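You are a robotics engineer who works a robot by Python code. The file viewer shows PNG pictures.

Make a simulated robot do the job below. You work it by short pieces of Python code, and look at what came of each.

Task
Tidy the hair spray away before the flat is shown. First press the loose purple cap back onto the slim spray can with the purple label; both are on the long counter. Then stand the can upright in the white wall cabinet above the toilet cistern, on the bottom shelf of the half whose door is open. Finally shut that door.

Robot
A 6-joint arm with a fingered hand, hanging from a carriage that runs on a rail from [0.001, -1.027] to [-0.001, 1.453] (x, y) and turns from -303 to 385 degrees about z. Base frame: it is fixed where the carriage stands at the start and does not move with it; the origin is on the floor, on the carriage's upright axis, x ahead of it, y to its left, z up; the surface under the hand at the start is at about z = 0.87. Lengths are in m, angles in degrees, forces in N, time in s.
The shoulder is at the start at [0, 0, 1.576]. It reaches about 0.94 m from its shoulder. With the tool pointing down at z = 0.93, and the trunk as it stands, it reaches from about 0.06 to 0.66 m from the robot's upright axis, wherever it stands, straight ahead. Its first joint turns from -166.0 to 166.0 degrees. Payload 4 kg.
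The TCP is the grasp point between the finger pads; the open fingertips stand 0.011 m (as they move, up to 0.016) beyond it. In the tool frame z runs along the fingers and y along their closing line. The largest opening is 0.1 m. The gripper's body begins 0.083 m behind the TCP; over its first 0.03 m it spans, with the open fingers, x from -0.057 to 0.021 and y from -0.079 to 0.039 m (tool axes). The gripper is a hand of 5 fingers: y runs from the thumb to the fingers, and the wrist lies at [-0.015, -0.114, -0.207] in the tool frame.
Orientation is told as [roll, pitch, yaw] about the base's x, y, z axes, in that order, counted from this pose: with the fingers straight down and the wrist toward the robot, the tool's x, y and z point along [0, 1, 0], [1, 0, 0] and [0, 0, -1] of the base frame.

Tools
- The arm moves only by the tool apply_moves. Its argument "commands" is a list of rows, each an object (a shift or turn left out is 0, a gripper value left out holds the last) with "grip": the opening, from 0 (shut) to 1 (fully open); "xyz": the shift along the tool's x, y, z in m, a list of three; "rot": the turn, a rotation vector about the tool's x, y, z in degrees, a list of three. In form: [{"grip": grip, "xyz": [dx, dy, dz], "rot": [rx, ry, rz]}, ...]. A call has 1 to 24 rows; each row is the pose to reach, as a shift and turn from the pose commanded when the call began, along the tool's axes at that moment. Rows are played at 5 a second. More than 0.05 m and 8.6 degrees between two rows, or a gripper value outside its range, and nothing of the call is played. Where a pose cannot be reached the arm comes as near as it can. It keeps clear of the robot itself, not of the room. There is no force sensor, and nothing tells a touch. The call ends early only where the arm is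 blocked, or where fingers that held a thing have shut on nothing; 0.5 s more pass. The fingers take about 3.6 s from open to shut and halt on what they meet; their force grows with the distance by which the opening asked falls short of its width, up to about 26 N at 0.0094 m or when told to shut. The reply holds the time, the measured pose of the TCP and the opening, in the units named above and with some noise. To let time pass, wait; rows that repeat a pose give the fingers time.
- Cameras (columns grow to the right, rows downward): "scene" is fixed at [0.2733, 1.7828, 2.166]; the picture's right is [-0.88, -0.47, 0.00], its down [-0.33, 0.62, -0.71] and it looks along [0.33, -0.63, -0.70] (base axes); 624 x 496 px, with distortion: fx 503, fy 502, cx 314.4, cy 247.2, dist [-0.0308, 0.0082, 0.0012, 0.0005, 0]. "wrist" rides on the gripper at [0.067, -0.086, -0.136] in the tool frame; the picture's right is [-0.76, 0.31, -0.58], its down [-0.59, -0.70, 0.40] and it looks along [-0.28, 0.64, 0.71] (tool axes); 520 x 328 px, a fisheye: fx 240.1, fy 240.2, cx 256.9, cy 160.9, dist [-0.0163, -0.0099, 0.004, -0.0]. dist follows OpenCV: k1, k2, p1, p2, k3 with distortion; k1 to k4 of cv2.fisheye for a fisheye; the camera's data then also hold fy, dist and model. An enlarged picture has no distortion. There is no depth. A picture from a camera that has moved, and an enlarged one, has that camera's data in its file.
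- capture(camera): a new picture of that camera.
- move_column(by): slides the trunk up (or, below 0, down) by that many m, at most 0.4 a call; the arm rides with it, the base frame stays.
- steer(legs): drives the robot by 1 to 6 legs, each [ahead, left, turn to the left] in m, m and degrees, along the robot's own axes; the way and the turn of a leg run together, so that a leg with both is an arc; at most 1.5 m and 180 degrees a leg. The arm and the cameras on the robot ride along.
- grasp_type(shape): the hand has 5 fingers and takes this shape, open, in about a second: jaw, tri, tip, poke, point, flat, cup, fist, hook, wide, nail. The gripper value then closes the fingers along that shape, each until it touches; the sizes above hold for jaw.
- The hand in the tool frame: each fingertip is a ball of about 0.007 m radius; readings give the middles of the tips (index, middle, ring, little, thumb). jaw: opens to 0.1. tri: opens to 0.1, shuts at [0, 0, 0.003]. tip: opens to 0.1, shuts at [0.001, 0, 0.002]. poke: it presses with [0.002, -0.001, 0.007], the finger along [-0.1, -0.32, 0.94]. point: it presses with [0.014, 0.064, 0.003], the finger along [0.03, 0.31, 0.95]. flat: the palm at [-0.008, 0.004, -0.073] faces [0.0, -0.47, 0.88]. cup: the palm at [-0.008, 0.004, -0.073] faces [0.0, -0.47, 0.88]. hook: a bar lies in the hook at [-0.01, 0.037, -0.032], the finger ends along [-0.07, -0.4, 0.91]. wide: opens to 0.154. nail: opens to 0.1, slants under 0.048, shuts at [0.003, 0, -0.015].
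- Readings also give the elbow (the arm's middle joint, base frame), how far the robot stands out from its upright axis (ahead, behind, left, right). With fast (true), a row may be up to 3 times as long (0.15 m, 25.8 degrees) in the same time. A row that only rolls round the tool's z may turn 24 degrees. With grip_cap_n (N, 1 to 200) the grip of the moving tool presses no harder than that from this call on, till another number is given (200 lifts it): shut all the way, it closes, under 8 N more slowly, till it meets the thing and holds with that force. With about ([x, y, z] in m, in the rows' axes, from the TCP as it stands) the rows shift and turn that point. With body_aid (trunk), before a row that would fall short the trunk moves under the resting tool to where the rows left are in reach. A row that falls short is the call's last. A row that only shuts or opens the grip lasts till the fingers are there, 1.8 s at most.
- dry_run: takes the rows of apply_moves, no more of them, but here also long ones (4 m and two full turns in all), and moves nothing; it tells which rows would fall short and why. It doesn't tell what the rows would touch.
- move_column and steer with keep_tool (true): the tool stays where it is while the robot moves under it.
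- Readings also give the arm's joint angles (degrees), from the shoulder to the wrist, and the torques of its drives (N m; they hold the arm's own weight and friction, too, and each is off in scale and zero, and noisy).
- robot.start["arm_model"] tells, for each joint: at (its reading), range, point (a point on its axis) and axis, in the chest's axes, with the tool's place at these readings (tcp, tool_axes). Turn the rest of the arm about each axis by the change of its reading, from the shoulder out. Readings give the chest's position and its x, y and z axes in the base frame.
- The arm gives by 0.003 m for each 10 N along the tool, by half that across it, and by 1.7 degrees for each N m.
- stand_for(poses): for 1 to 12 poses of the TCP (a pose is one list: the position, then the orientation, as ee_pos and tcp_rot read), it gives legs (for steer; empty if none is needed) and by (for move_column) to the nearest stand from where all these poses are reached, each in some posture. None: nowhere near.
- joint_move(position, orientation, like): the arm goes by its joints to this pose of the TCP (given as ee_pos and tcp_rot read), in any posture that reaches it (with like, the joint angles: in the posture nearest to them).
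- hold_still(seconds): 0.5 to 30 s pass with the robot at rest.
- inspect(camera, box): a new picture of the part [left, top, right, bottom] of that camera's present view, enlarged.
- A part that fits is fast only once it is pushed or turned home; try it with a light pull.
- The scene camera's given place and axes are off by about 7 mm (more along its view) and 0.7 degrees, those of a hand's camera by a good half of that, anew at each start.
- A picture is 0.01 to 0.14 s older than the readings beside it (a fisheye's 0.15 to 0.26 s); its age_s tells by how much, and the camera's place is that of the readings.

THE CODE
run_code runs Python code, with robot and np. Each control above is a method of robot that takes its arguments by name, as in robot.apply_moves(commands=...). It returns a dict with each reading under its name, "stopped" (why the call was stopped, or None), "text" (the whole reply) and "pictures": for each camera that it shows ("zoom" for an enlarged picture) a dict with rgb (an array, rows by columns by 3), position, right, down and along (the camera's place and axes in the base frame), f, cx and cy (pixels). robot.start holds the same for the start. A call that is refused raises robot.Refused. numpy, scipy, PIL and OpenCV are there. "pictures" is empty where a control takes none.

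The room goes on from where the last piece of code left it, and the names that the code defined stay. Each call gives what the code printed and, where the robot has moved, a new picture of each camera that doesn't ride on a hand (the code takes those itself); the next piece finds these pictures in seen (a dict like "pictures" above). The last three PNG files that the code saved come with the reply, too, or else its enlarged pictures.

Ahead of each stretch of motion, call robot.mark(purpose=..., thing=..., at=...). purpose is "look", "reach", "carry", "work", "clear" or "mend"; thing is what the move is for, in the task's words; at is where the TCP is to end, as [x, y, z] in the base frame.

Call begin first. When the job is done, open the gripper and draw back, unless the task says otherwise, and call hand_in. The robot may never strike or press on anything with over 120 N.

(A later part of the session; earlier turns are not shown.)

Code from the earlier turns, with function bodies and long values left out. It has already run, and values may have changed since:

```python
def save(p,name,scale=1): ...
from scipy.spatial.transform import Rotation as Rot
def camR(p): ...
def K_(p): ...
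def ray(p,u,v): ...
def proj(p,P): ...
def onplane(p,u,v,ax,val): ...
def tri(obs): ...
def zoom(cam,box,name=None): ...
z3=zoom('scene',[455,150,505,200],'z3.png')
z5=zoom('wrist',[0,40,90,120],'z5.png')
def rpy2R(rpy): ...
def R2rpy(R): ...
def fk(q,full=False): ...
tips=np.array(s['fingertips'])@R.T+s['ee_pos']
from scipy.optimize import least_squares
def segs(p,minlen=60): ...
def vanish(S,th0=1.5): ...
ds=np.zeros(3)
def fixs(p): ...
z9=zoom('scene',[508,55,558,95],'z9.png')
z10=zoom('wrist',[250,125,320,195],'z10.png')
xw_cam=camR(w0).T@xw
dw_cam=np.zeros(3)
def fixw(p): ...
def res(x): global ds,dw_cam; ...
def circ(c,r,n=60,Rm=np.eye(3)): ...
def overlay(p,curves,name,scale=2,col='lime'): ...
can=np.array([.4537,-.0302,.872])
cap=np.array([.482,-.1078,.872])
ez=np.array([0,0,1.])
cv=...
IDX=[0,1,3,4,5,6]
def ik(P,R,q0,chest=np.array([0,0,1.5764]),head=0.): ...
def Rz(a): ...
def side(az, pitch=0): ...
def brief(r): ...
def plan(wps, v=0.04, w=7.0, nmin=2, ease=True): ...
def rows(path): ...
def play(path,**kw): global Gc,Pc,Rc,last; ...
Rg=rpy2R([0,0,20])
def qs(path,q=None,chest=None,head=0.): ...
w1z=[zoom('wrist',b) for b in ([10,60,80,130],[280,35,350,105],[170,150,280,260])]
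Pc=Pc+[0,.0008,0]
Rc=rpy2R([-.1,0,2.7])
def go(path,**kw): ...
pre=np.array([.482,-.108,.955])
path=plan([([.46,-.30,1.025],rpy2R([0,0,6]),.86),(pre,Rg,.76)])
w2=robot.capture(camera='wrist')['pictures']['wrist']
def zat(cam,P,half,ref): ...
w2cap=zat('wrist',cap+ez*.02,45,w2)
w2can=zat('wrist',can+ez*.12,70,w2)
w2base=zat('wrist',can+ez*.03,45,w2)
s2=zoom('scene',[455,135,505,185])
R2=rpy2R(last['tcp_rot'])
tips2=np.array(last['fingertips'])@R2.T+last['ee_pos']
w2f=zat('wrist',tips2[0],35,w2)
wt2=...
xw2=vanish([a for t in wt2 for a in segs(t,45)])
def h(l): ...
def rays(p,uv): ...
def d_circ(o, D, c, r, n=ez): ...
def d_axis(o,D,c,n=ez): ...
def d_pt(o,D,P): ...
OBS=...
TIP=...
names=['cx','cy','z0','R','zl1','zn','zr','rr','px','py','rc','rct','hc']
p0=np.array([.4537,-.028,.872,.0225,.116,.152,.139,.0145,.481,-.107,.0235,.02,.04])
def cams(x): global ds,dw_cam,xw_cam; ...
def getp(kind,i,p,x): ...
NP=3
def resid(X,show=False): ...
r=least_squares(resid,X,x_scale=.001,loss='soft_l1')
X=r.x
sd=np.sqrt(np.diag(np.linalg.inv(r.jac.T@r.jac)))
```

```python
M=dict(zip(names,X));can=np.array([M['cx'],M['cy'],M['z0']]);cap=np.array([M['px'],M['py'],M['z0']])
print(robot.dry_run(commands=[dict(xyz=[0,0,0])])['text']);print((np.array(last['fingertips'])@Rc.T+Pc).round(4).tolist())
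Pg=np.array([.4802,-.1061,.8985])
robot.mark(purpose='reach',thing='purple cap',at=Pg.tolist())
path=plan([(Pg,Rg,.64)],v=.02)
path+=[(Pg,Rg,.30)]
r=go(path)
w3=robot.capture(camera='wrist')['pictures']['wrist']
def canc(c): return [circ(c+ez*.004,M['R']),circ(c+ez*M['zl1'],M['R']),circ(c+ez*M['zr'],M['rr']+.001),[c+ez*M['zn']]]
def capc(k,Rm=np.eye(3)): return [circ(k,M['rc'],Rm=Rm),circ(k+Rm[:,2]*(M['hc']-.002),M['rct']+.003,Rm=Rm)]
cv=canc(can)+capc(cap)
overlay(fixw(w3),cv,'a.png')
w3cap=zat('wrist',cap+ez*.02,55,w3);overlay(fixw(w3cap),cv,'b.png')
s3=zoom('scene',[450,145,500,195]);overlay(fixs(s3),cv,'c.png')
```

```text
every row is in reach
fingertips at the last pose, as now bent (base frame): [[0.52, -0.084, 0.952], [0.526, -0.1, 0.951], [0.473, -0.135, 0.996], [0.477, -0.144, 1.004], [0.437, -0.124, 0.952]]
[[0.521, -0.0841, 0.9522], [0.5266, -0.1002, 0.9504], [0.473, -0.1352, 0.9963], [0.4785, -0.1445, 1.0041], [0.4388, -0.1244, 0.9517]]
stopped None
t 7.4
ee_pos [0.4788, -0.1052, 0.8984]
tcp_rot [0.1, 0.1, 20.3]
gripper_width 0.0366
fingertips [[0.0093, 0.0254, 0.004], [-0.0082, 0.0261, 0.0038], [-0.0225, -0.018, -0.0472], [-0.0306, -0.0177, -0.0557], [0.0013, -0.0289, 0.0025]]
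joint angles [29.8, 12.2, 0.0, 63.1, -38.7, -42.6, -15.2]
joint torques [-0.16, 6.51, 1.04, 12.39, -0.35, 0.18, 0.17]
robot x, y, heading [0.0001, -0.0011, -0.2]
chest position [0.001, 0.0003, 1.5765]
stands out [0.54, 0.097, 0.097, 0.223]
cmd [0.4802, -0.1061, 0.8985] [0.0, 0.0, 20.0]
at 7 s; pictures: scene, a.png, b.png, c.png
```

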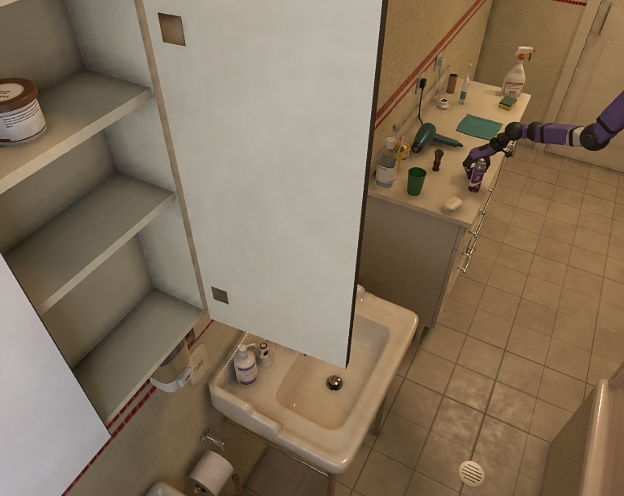

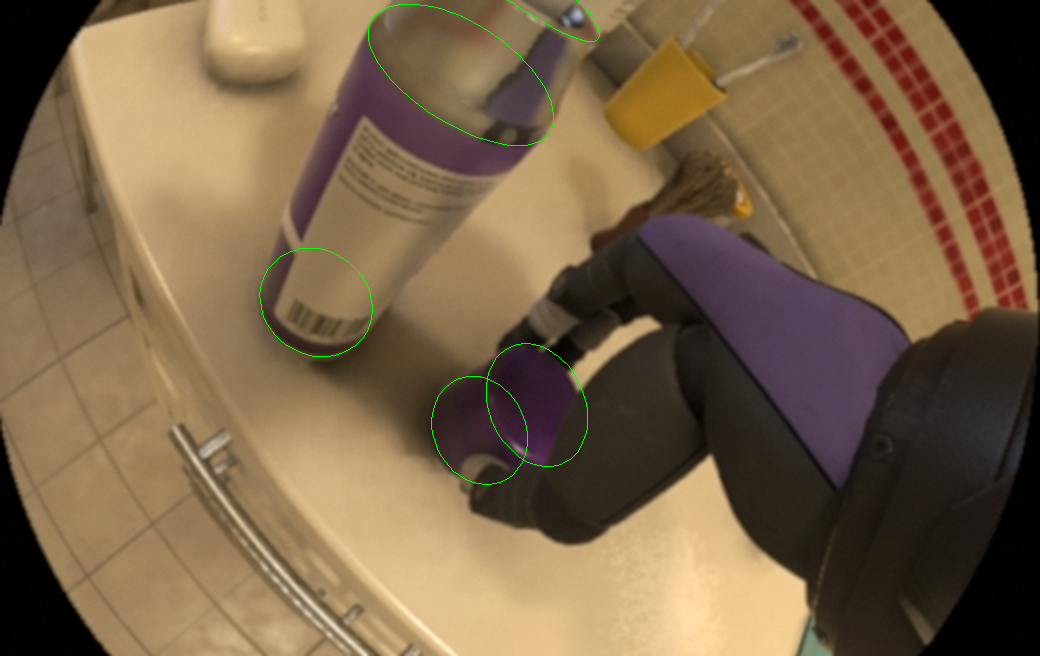

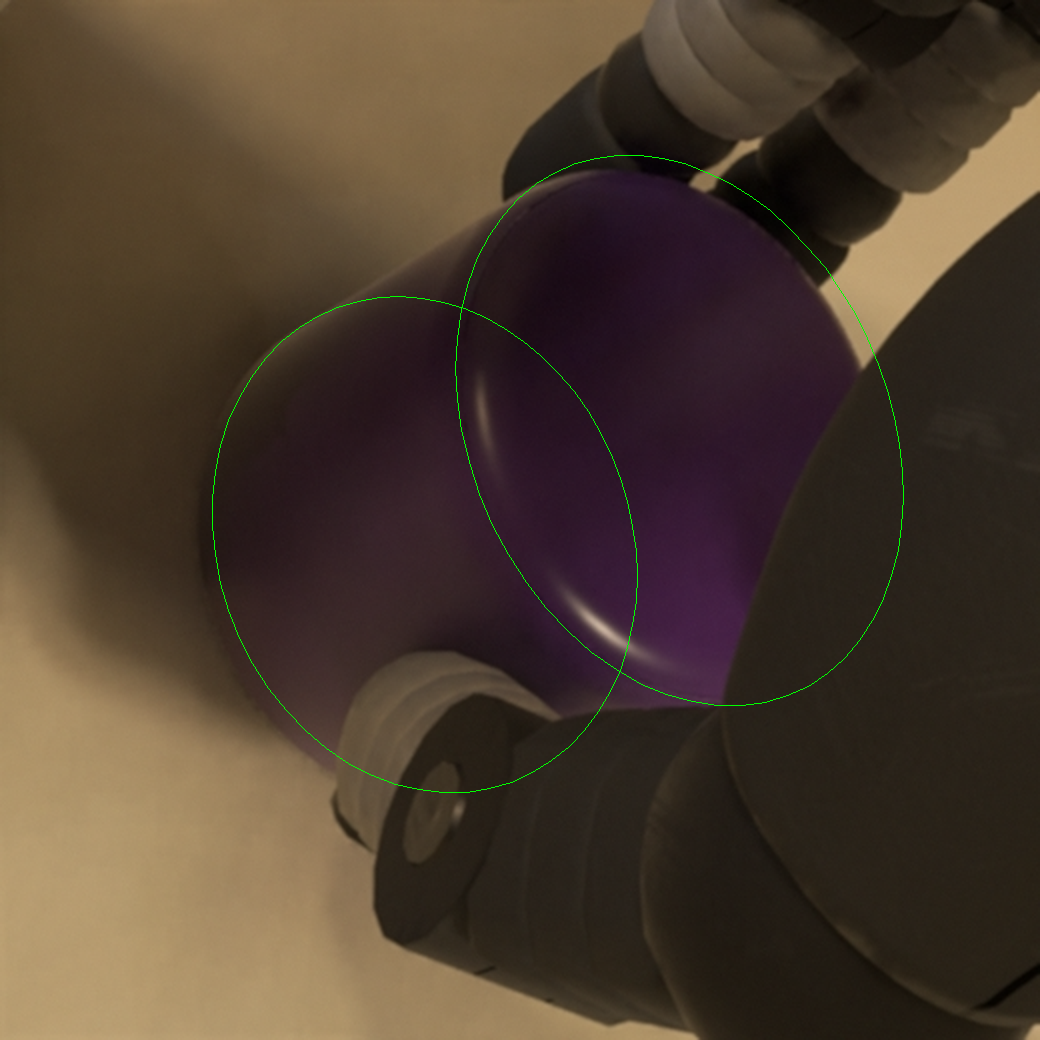

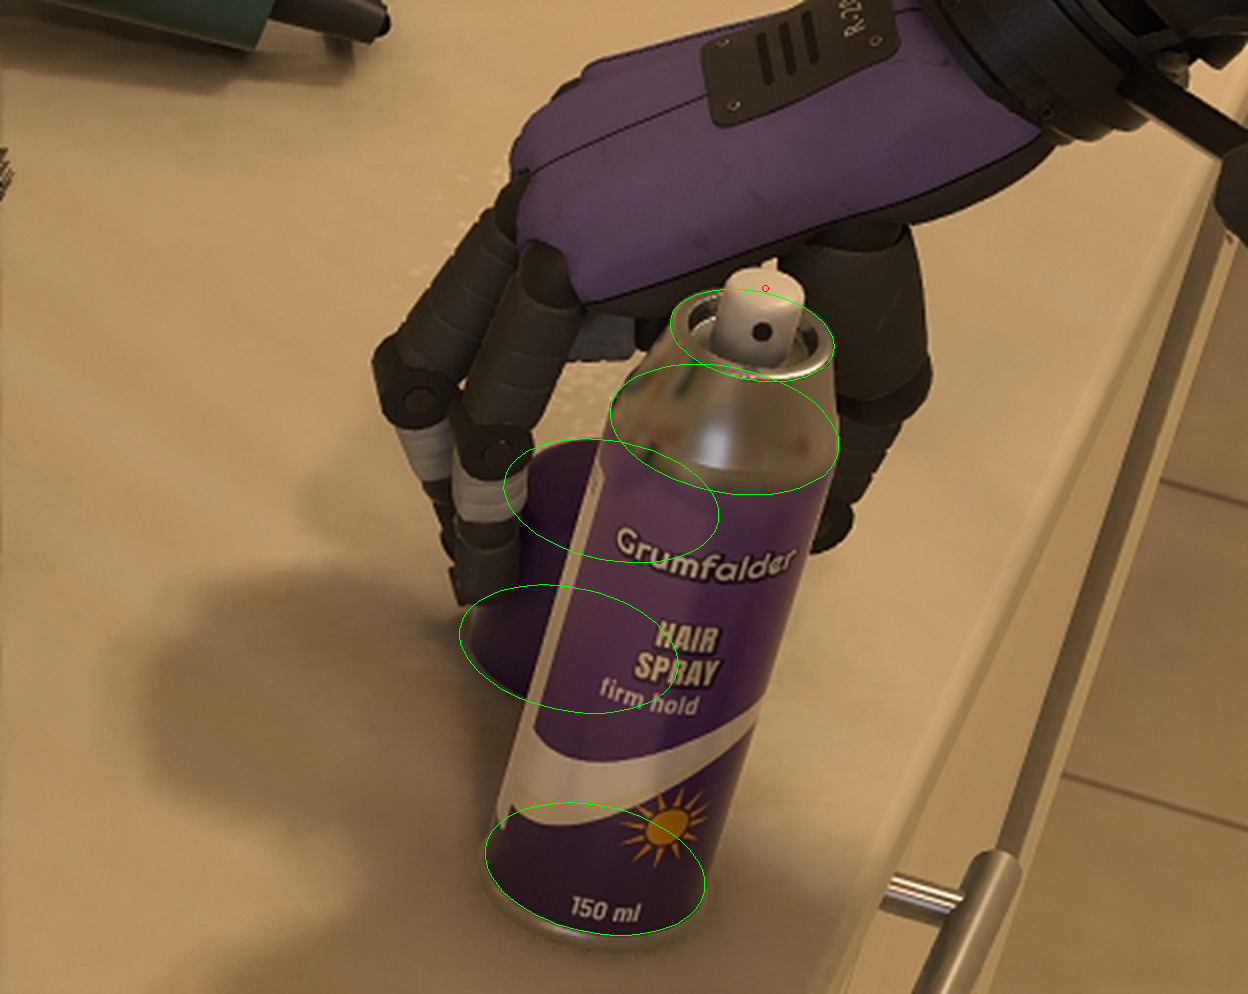

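```python
r3=last
w3can=zat('wrist',can+ez*.10,70,w3);w3base=zat('wrist',can+ez*.02,45,w3)
Pa=np.array([.4550,-.0252,1.060])
robot.mark(purpose='carry',thing='purple cap',at=[.455,-.025,1.02])
path=plan([([.480,-.1055,.99],Rg,.2),([.473,-.088,1.055],Rg,.2),([.461,-.048,1.069],Rg,.2),(Pa,Rg,.2)],v=.028)
for p in path: print(p[0])
r=go(path);r4=r
w4=robot.capture(camera='wrist')['pictures']['wrist']
def pose(r): return np.array(r['ee_pos']),rpy2R(r['tcp_rot'])
P3,R3=pose(r3);cap_t=R3.T@(cap-P3)+[0,-.0015,0]
P4,R4=pose(r4);k4=P4+R4@cap_t;print(cap_t,k4)
cv=canc(can)+capc(k4)
w4cap=zat('wrist',k4,60,w4);overlay(fixw(w4cap),cv,'a.png');save(w4cap,'b.png',2)
s4=zoom('scene',[460,130,510,180]);overlay(fixs(s4),cv,'c.png')
```

```text
[ 0.48  -0.106  0.908]
[ 0.48  -0.106  0.93 ]
[ 0.48  -0.106  0.957]
[ 0.48  -0.106  0.985]
[ 0.479 -0.103  1.015]
[ 0.476 -0.095  1.043]
[ 0.471 -0.081  1.06 ]
[ 0.462 -0.053  1.069]
[ 0.457 -0.034  1.065]
[ 0.455 -0.025  1.06 ]
stopped None
t 9.9
ee_pos [0.4526, -0.0253, 1.0586]
tcp_rot [0.1, 0.2, 20.3]
gripper_width 0.0349
fingertips [[0.0093, 0.0254, 0.004], [-0.009, 0.0257, 0.005], [-0.0231, -0.0195, -0.0547], [-0.0317, -0.0171, -0.0625], [0.0001, -0.0293, 0.0035]]
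joint angles [24.5, 6.8, 0.0, 102.2, -71.6, -63.5, 31.2]
joint torques [0.86, 5.98, 1.06, 12.33, 0.54, 0.48, 0.1]
robot x, y, heading [0.0001, -0.0011, -0.2]
chest position [0.0009, 0.0003, 1.5765]
stands out [0.514, 0.094, 0.094, 0.195]
cmd [0.455, -0.0252, 1.06] [0.0, 0.0, 20.0]
[-0.001 -0.001  0.026] [ 0.452 -0.027  1.033]
at 10 s; pictures: scene, a.png, b.png, c.png
```

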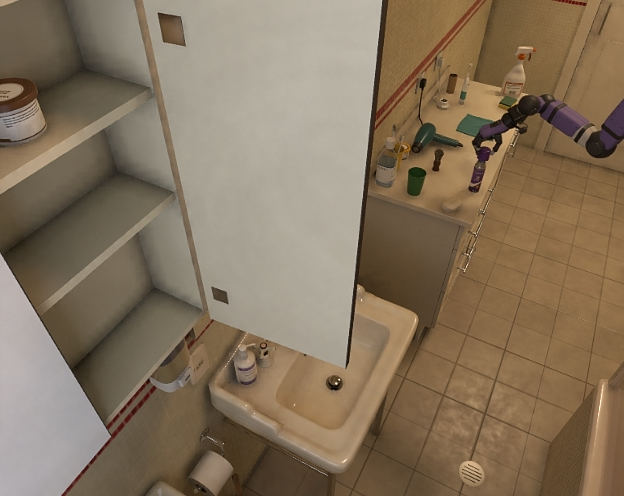

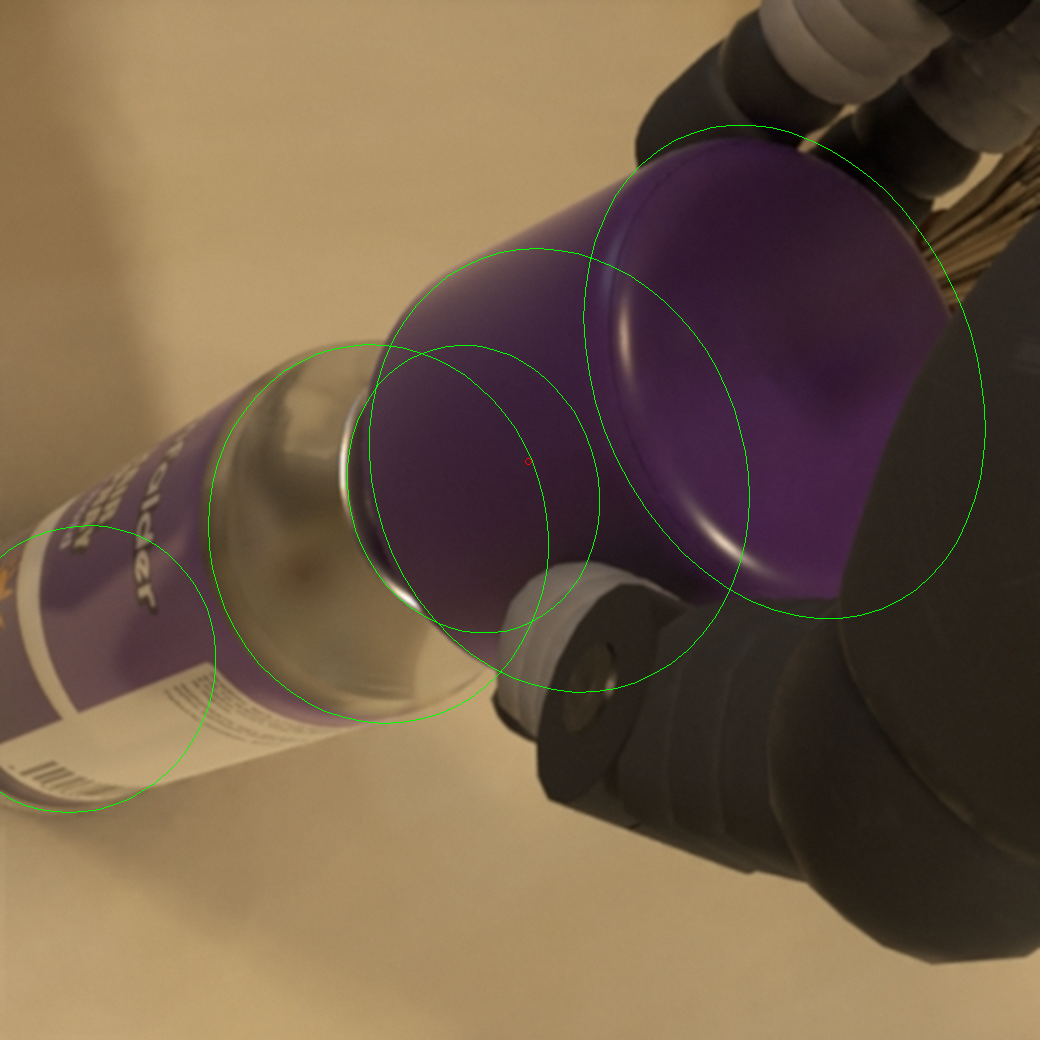

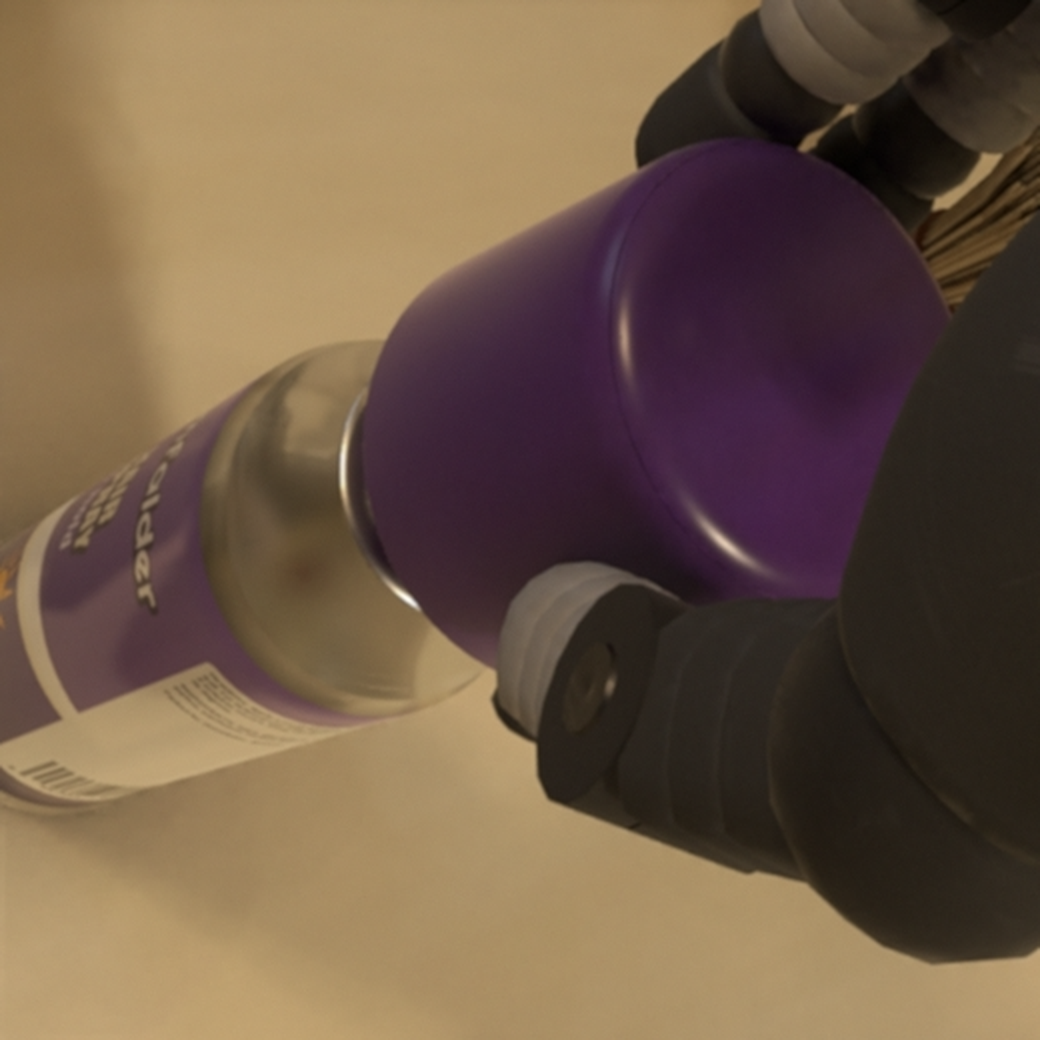

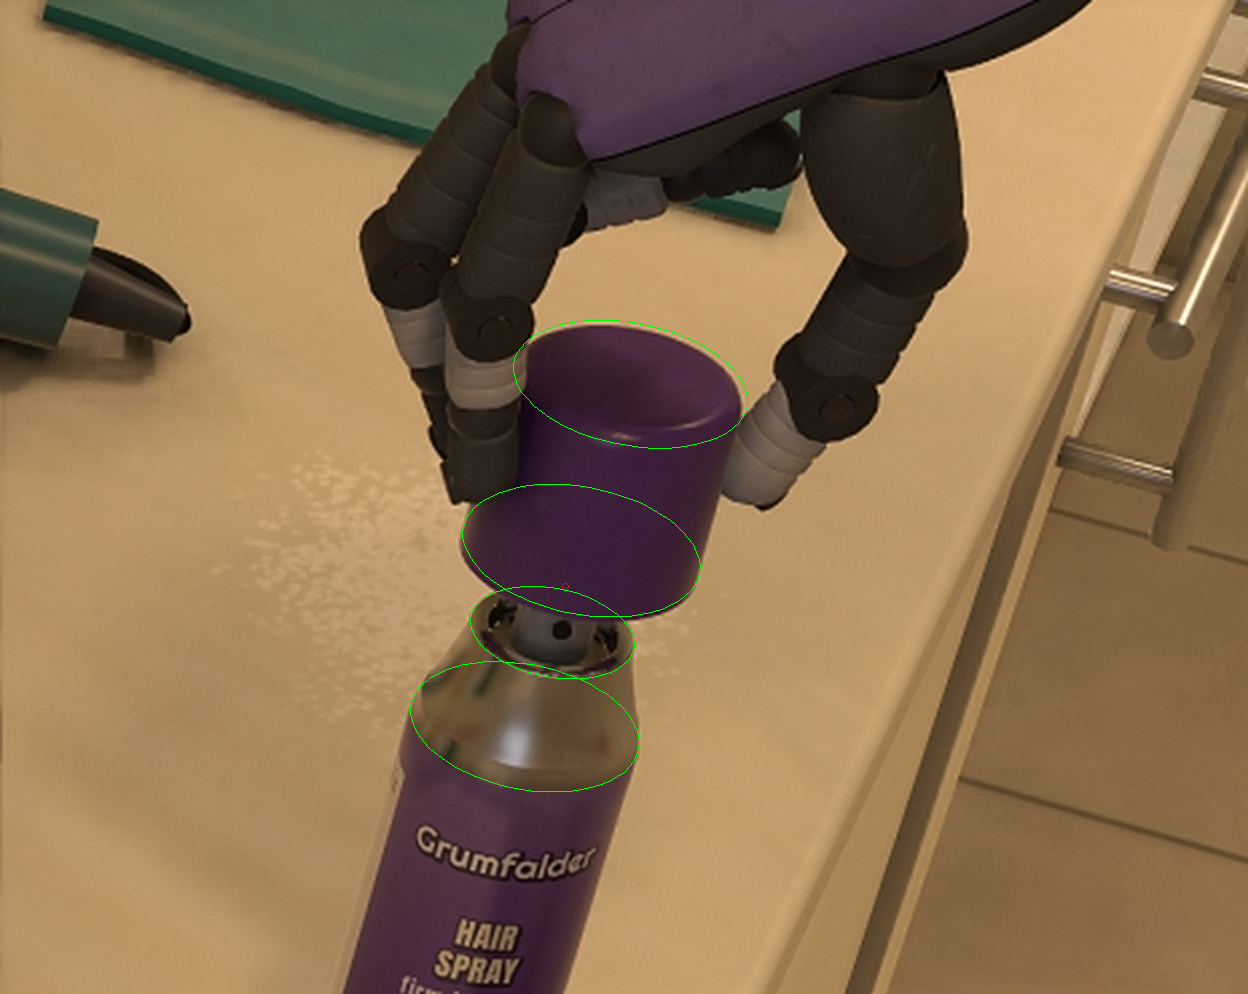

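```python
OBS+= [('w',3,w4cap,'ltop',h([(240,400),(212,450),(200,515),(210,585),(245,650),(300,697),(360,717),(400,714)])),
('w',3,w4cap,'side',h([(150,453),(60,510),(200,772),(300,744)])),('w',3,w4cap,'rim',h([(357,398),(343,435),(338,475),(346,520),(372,568),(400,597)])),
('w',3,w4cap,'lbot',h([(10,794),(60,807),(100,802)]))]
HOB=[('w',3,w4cap,'b',h([(420,293),(385,342),(367,395),(362,450),(372,515),(398,577),(440,630),(490,667)])),
('w',3,w4cap,'t',h([(660,158),(700,143),(745,138),(795,148),(850,178),(900,225),(935,280),(950,315)])),
('s',0,s4,'b',h([(460,540),(472,570),(505,596),(550,614),(600,621),(650,616),(685,600),(699,575)])),
('s',0,s4,'t',h([(545,333),(600,324),(660,332),(710,356),(738,390),(742,415)]))]
NP=4
def resid2(Y,show=False):
    X=Y[5:];r=resid(X,show);m=dict(zip(names,X));x=X[len(names):];k=Y[:3];n=np.array([Y[3],Y[4],1]);n/=np.linalg.norm(n);out=[]
    for kind,i,p,f,uv in HOB:
        o,D=rays(getp(kind,i,p,x),uv)
        e=d_circ(o,D,k,m['rc'],n) if f=='b' else d_circ(o,D,k+n*(m['hc']-.003),m['rct'],n)-.003
        if show: print(kind,f,(e*1000).round(1))
        out+=list(e/.0003)
    return np.r_[r,out]
Y=np.r_[k4,0,0,X,np.zeros(6)]
r=least_squares(resid2,Y,x_scale=.001,loss='soft_l1');Y=r.x;resid2(Y,True)
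sd=np.sqrt(np.diag(np.linalg.inv(r.jac.T@r.jac)))
for n,a,b in zip(['kx','ky','kz','nx','ny']+names+list('sssddd'),Y,sd): print(n,round(a,4),round(b,4))
print(Y[-6:]*1000)
```

```text
w 2 ltop [ 0.2 -0.2 -0.6 -0.7 -0.3  0.   0.4]
w 2 ltop [ 0.1  0.   0.  -0.   0.1  0.1 -0. ]
s 0 ltop [-0.   0.2  0.3 -0.1 -0.3 -0. ]
w 2 lbot [0.1 0.  0.  0.1 0.2 0.2 0.1 0.1]
s 0 lbot [ 0.5  0.8  0.5 -0.2 -0.8 -1.2]
w 2 side [-0.   0.2 -0.   0.  -0.3 -0.3]
w 2 side [-0.1 -0.1  0.8  0.3]
s 0 side [-0.3 -0.4 -0.3 -0.2]
w 1 side [-0.6 -0.4 -0.5]
w 1 lbot [-1.   1.9]
w 2 noz [0.4 0.1 0.5]
s 0 noz [-0.2 -0.2  0.3]
w 1 noz [-2.1 -0.1 -1.1]
w 2 rim [-0.   0.1 -0.   0.  -0.  -0.  -0.1  0.   0.1]
s 0 rim [-0.1  0.2 -0.   0.  -0.2]
w 2 cbase [ 0.   0.1 -0.1 -0.1  0.1  0.   0.2  0.2]
w 2 ctop [-0.1  0.   0.3  0.2 -0.2  0.1  0.3  0.1 -0. ]
s 0 cbase [-0.2 -0.1 -0.2 -0.7]
s 0 ctop [-0.2 -0.2 -0.1 -0.1]
w 0 cbase [-0.5 -1.  -0. ]
w 0 ctop [-2.1 -1.2  0.5]
w 3 ltop [ 0.1  0.1  0.1  0.2  0.1  0.1  0.2 -0.1]
w 3 side [-0.5 -0.2 -0.2 -0.1]
w 3 rim [ 0.   0.   0.1  0.  -0.1 -0.1]
w 3 lbot [-0.1  0.  -0. ]
tip s [-0.4 -0.4  0.9]
tip s [ 0.7  0.2 -0.5]
tip w [ 0.  -0.2  0.1]
tip w [ 0.   0.3 -0.1]
tip w [ 0.4 -0.1  0.5]
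tip w [-0.6  0.1 -0.6]
tip w [-0.8 -0.3 -0.8]
tip s [-0.5  0.2 -0.5]
tip s [ 0.3 -0.2  0.3]
tip s [ 0.3 -0.1  0.1]
w b [ 0.1  0.   0.  -0.  -0.1 -0.1 -0.3 -0.3]
w t [ 0.  -0.1 -0.1 -0.1 -0.1  0.  -0.  -0.1]
s b [-0.1 -0.   0.1  0.2  0.1 -0.1  0.1  0.3]
s t [ 0.1  0.   0.2 -0.  -0.3  0.2]
kx 0.4518 0.0005
ky -0.0269 0.0007
kz 1.0309 0.0007
nx 0.0142 0.012
ny -0.0276 0.0112
cx 0.4522 0.0005
cy -0.0246 0.0006
z0 0.8728 0.0008
R 0.023 0.0001
zl1 0.1175 0.0005
zn 0.1522 0.0006
zr 0.1409 0.0005
rr 0.0154 0.0001
px 0.4791 0.0006
py -0.1057 0.0006
rc 0.0236 0.0002
rct 0.0199 0.0002
hc 0.0417 0.0003
s -0.006 0.0005
s -0.0014 0.0036
s 0.0036 0.0021
d -0.002 0.0004
d -0.0002 0.0005
d -0.0071 0.0009
[ 0.004 -0.342  0.226 -0.614 -0.138 -0.286]
at 10 s; pictures: none, as the robot has not moved
```

```python
M=dict(zip(names,Y[5:]));can=np.array([M['cx'],M['cy'],M['z0']]);cap_t=R4.T@(Y[:3]-P4)
Rp=rpy2R([0,0,0]);Rp=Rot.from_rotvec(np.radians([-.8,-.4,0])).as_matrix()@Rg
Pb=Pc+[.0002,.0027,-.031]
robot.mark(purpose='carry',thing='purple cap',at=[.453,-.023,1.027])
r=go([(Pc+[.0001,.002,-.008],Rp,.2),(Pc+[.0002,.0027,-.019],Rp,.2),(Pc+[.0002,.0027,-.027],Rp,.2),(Pb,Rp,.2)]);r5=r
def look(r):
    global wz,sz,wf
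    P,R=pose(r);k=P+R@cap_t;print('cap base',k.round(4).tolist(),'can',can.round(4).tolist())
    cv=canc(can)+capc(k)
    wf=robot.capture(camera='wrist')['pictures']['wrist']
    wz=zat('wrist',k,60,wf);overlay(fixw(wz),cv,'a.png');save(wz,'b.png',2)
    sz=zoom('scene',[455,145,505,195]);overlay(fixs(sz),cv[:1]+cv[4:],'c.png')
look(r)
```

```text
stopped None
t 11.1
ee_pos [0.4531, -0.023, 1.0295]
tcp_rot [-0.9, -0.1, 20.3]
gripper_width 0.035
fingertips [[0.0093, 0.0254, 0.004], [-0.009, 0.0257, 0.005], [-0.0231, -0.0195, -0.0547], [-0.0317, -0.0171, -0.0625], [0.0001, -0.0293, 0.0035]]
joint angles [22.3, 3.2, 0.0, 99.6, -56.5, -61.5, 16.5]
joint torques [0.56, 4.89, 1.11, 12.69, 0.51, 0.59, 0.09]
robot x, y, heading [0.0001, -0.0011, -0.2]
chest position [0.0009, 0.0003, 1.5764]
stands out [0.514, 0.094, 0.094, 0.173]
cmd [0.4552, -0.0225, 1.029] [-0.89, -0.1, 20.0]
cap base [0.4526, -0.025, 1.0018] can [0.4522, -0.0246, 0.8728]
at 11 s; pictures: scene, a.png, b.png, c.png
```

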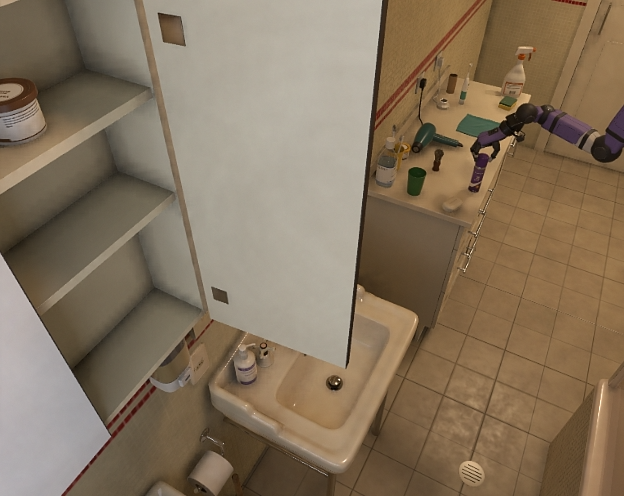

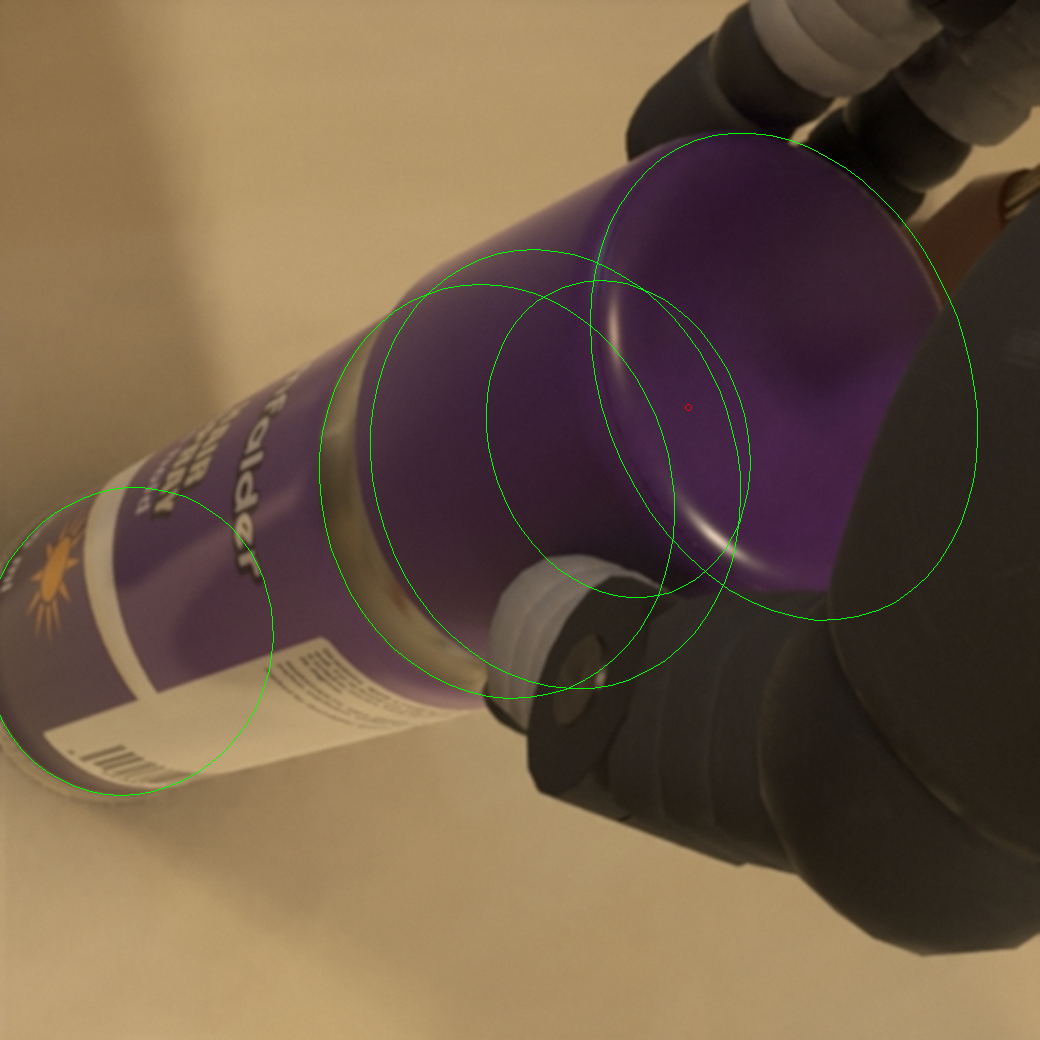

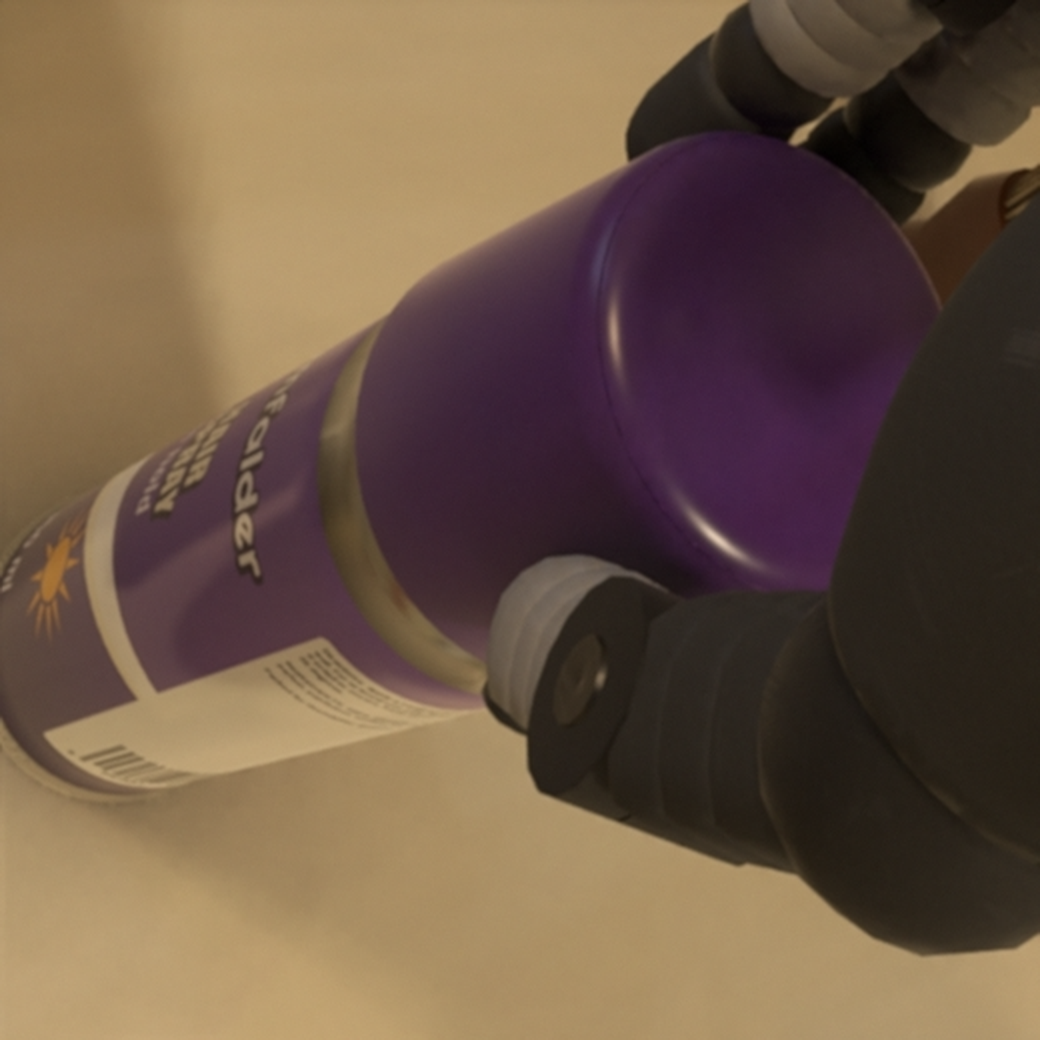

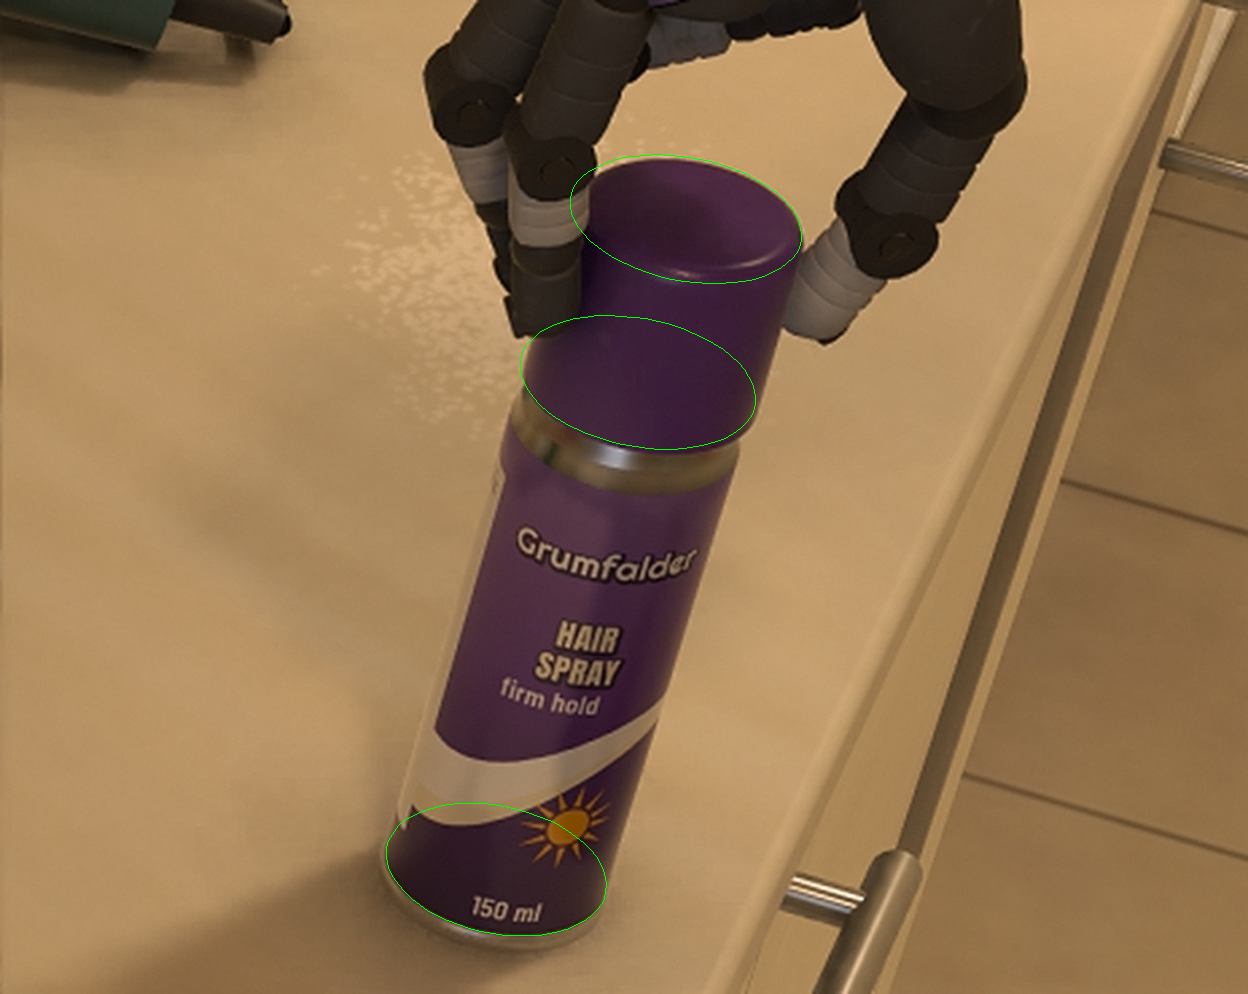

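```python
robot.mark(purpose='work',thing='purple cap',at=[.453,-.023,1.018])
B=Pc.copy()
r=go([(B+[-.0002,0,-d],Rp,.2) for d in (.003,.006,.0085,.011,.013,.015)]);r6=r
look(r)
```

```text
stopped None
t 12.5
ee_pos [0.4551, -0.0227, 1.0207]
tcp_rot [-1.1, -0.1, 20.2]
gripper_width 0.036
fingertips [[0.0083, 0.0238, 0.0036], [-0.0093, 0.0244, 0.0033], [-0.0231, -0.0195, -0.0547], [-0.0317, -0.0171, -0.0625], [0.0001, -0.0296, 0.0028]]
joint angles [21.8, 2.6, 0.0, 98.4, -52.8, -60.5, 12.8]
joint torques [-0.19, 1.22, 1.05, 7.67, 0.31, -0.87, -0.09]
robot x, y, heading [0.0001, -0.0011, -0.2]
chest position [0.0012, 0.0003, 1.5766]
stands out [0.516, 0.094, 0.094, 0.168]
cmd [0.455, -0.0225, 1.014] [-0.89, -0.1, 20.0]
cap base [0.4547, -0.0248, 0.993] can [0.4522, -0.0246, 0.8728]
at 13 s; pictures: scene, a.png, b.png, c.png
```

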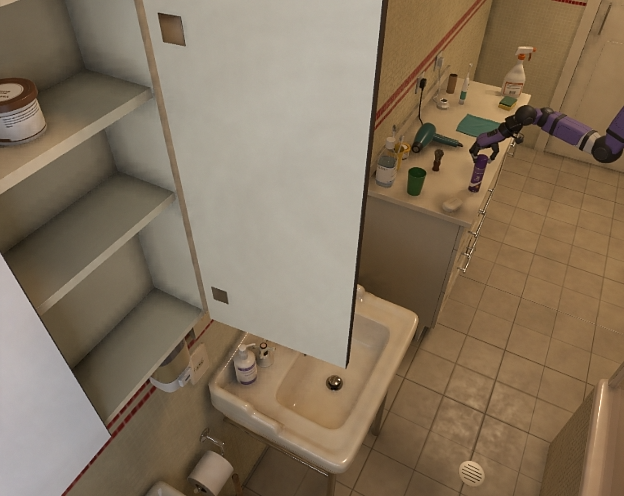

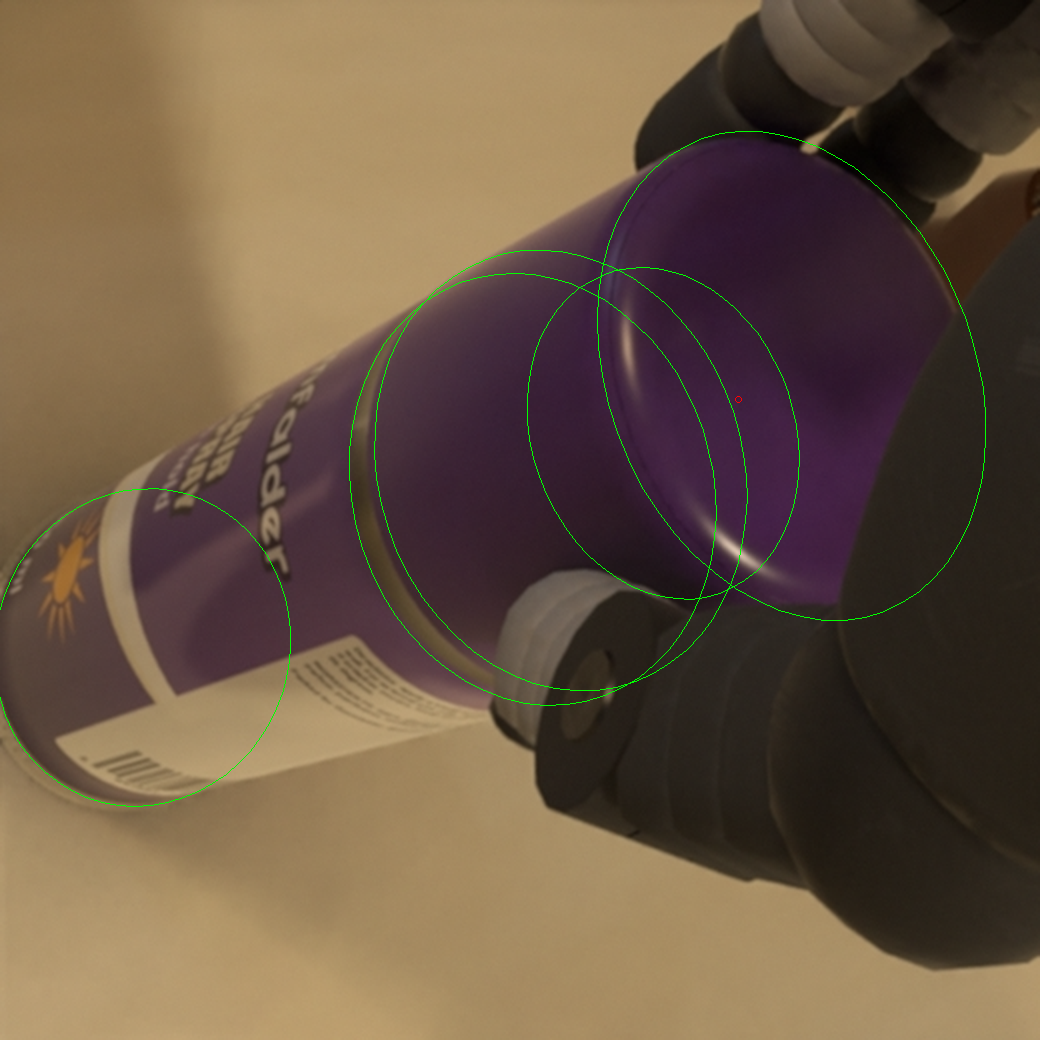

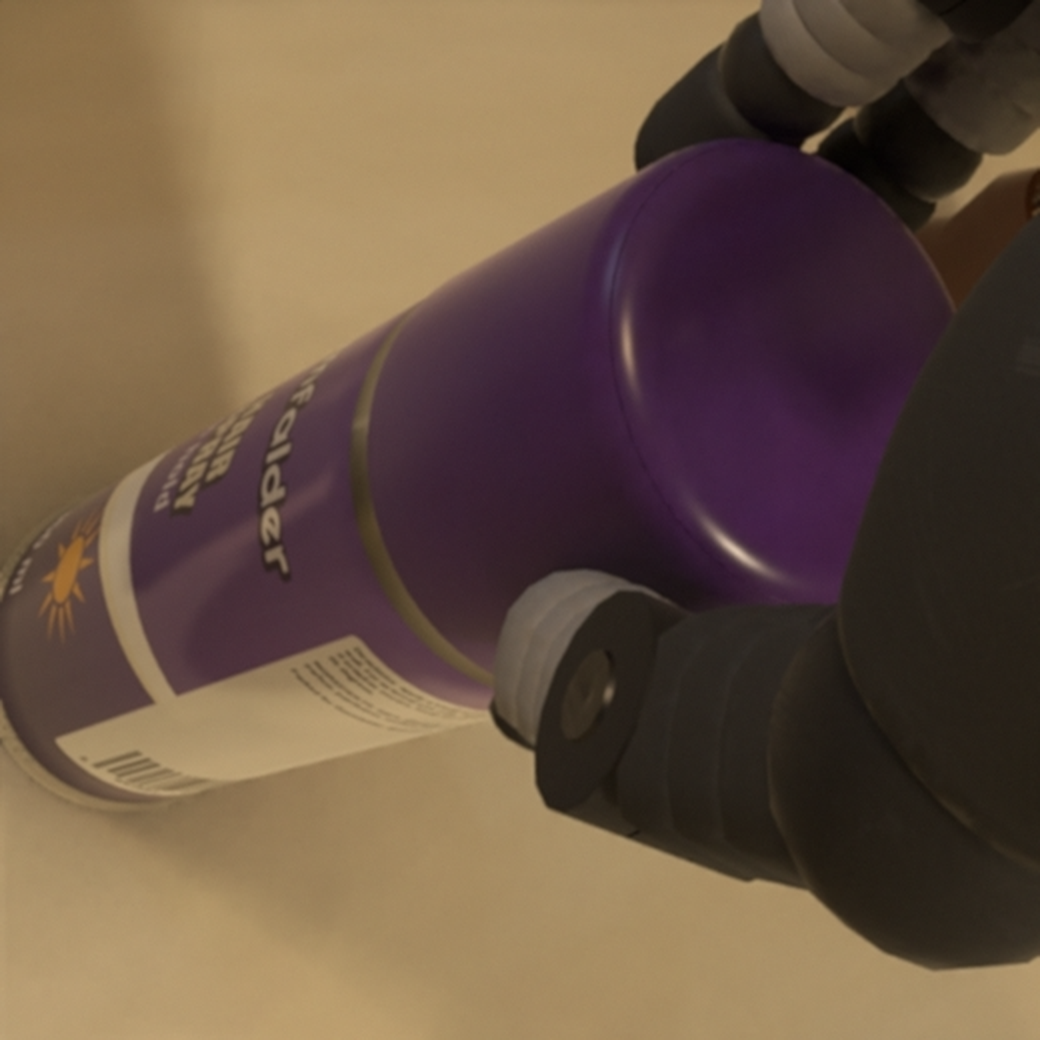

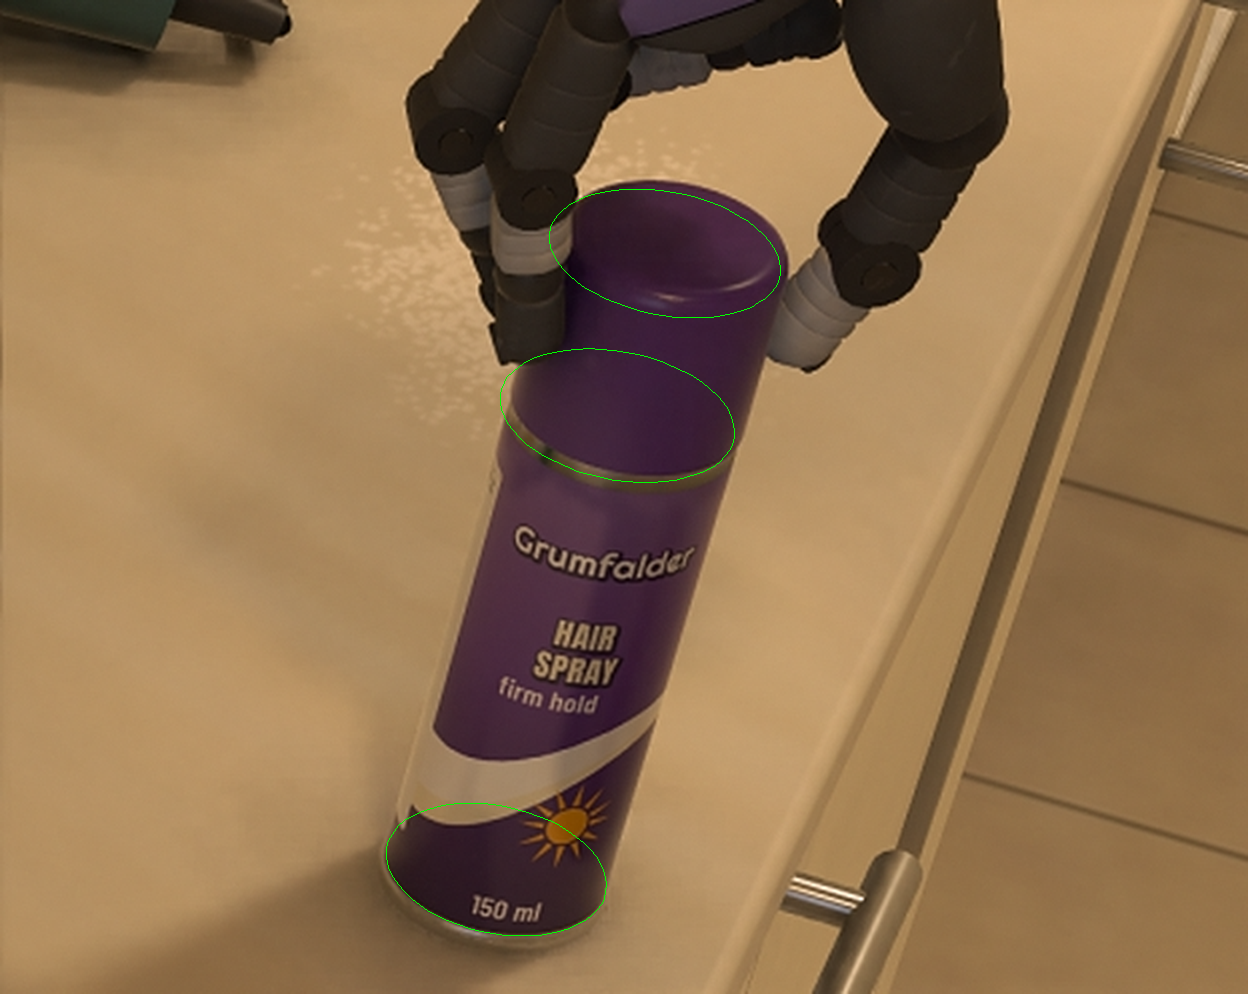

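```python
def force(ra,rb):
    q=np.array(rb['joint angles']);J=[]
    for i in IDX:
        d=q.copy();d[i]+=.01;J.append((fk(d)[:3,3]-fk(q)[:3,3])/np.radians(.01))
    dt=(np.array(rb['joint torques'])-np.array(ra['joint torques']))[IDX]
    return np.linalg.lstsq(np.array(J),dt,rcond=None)[0]
print(force(r5,r6))
robot.mark(purpose='work',thing='purple cap',at=[.453,-.023,1.017])
B=Pc.copy()
r=go([(B+[-x,0,-d],Rp,.2) for x,d in ((.0012,.002),(.0022,.004),(.003,.006),(.0036,.008))]);r7=r
print(force(r5,r7))
look(r)
```

```text
[  5.453   0.804 -15.392]
stopped None
t 13.6
ee_pos [0.4558, -0.023, 1.017]
tcp_rot [-1.3, -0.6, 20.2]
gripper_width 0.0356
fingertips [[0.0083, 0.0238, 0.0036], [-0.0093, 0.0239, 0.0026], [-0.0231, -0.0195, -0.0547], [-0.0317, -0.0171, -0.0625], [0.0015, -0.0297, 0.0028]]
joint angles [21.7, 1.9, 0.0, 98.4, -51.3, -59.6, 11.2]
joint torques [0.42, -2.98, 0.96, 4.39, 0.09, -2.35, -0.17]
robot x, y, heading [0.0001, -0.0011, -0.2]
chest position [-0.0, 0.0009, 1.5765]
stands out [0.516, 0.094, 0.094, 0.166]
cmd [0.4514, -0.0225, 1.006] [-0.89, -0.1, 20.0]
[  3.191  -0.435 -23.106]
cap base [0.4556, -0.0251, 0.9893] can [0.4522, -0.0246, 0.8728]
at 14 s; pictures: scene, a.png, b.png, c.png
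```

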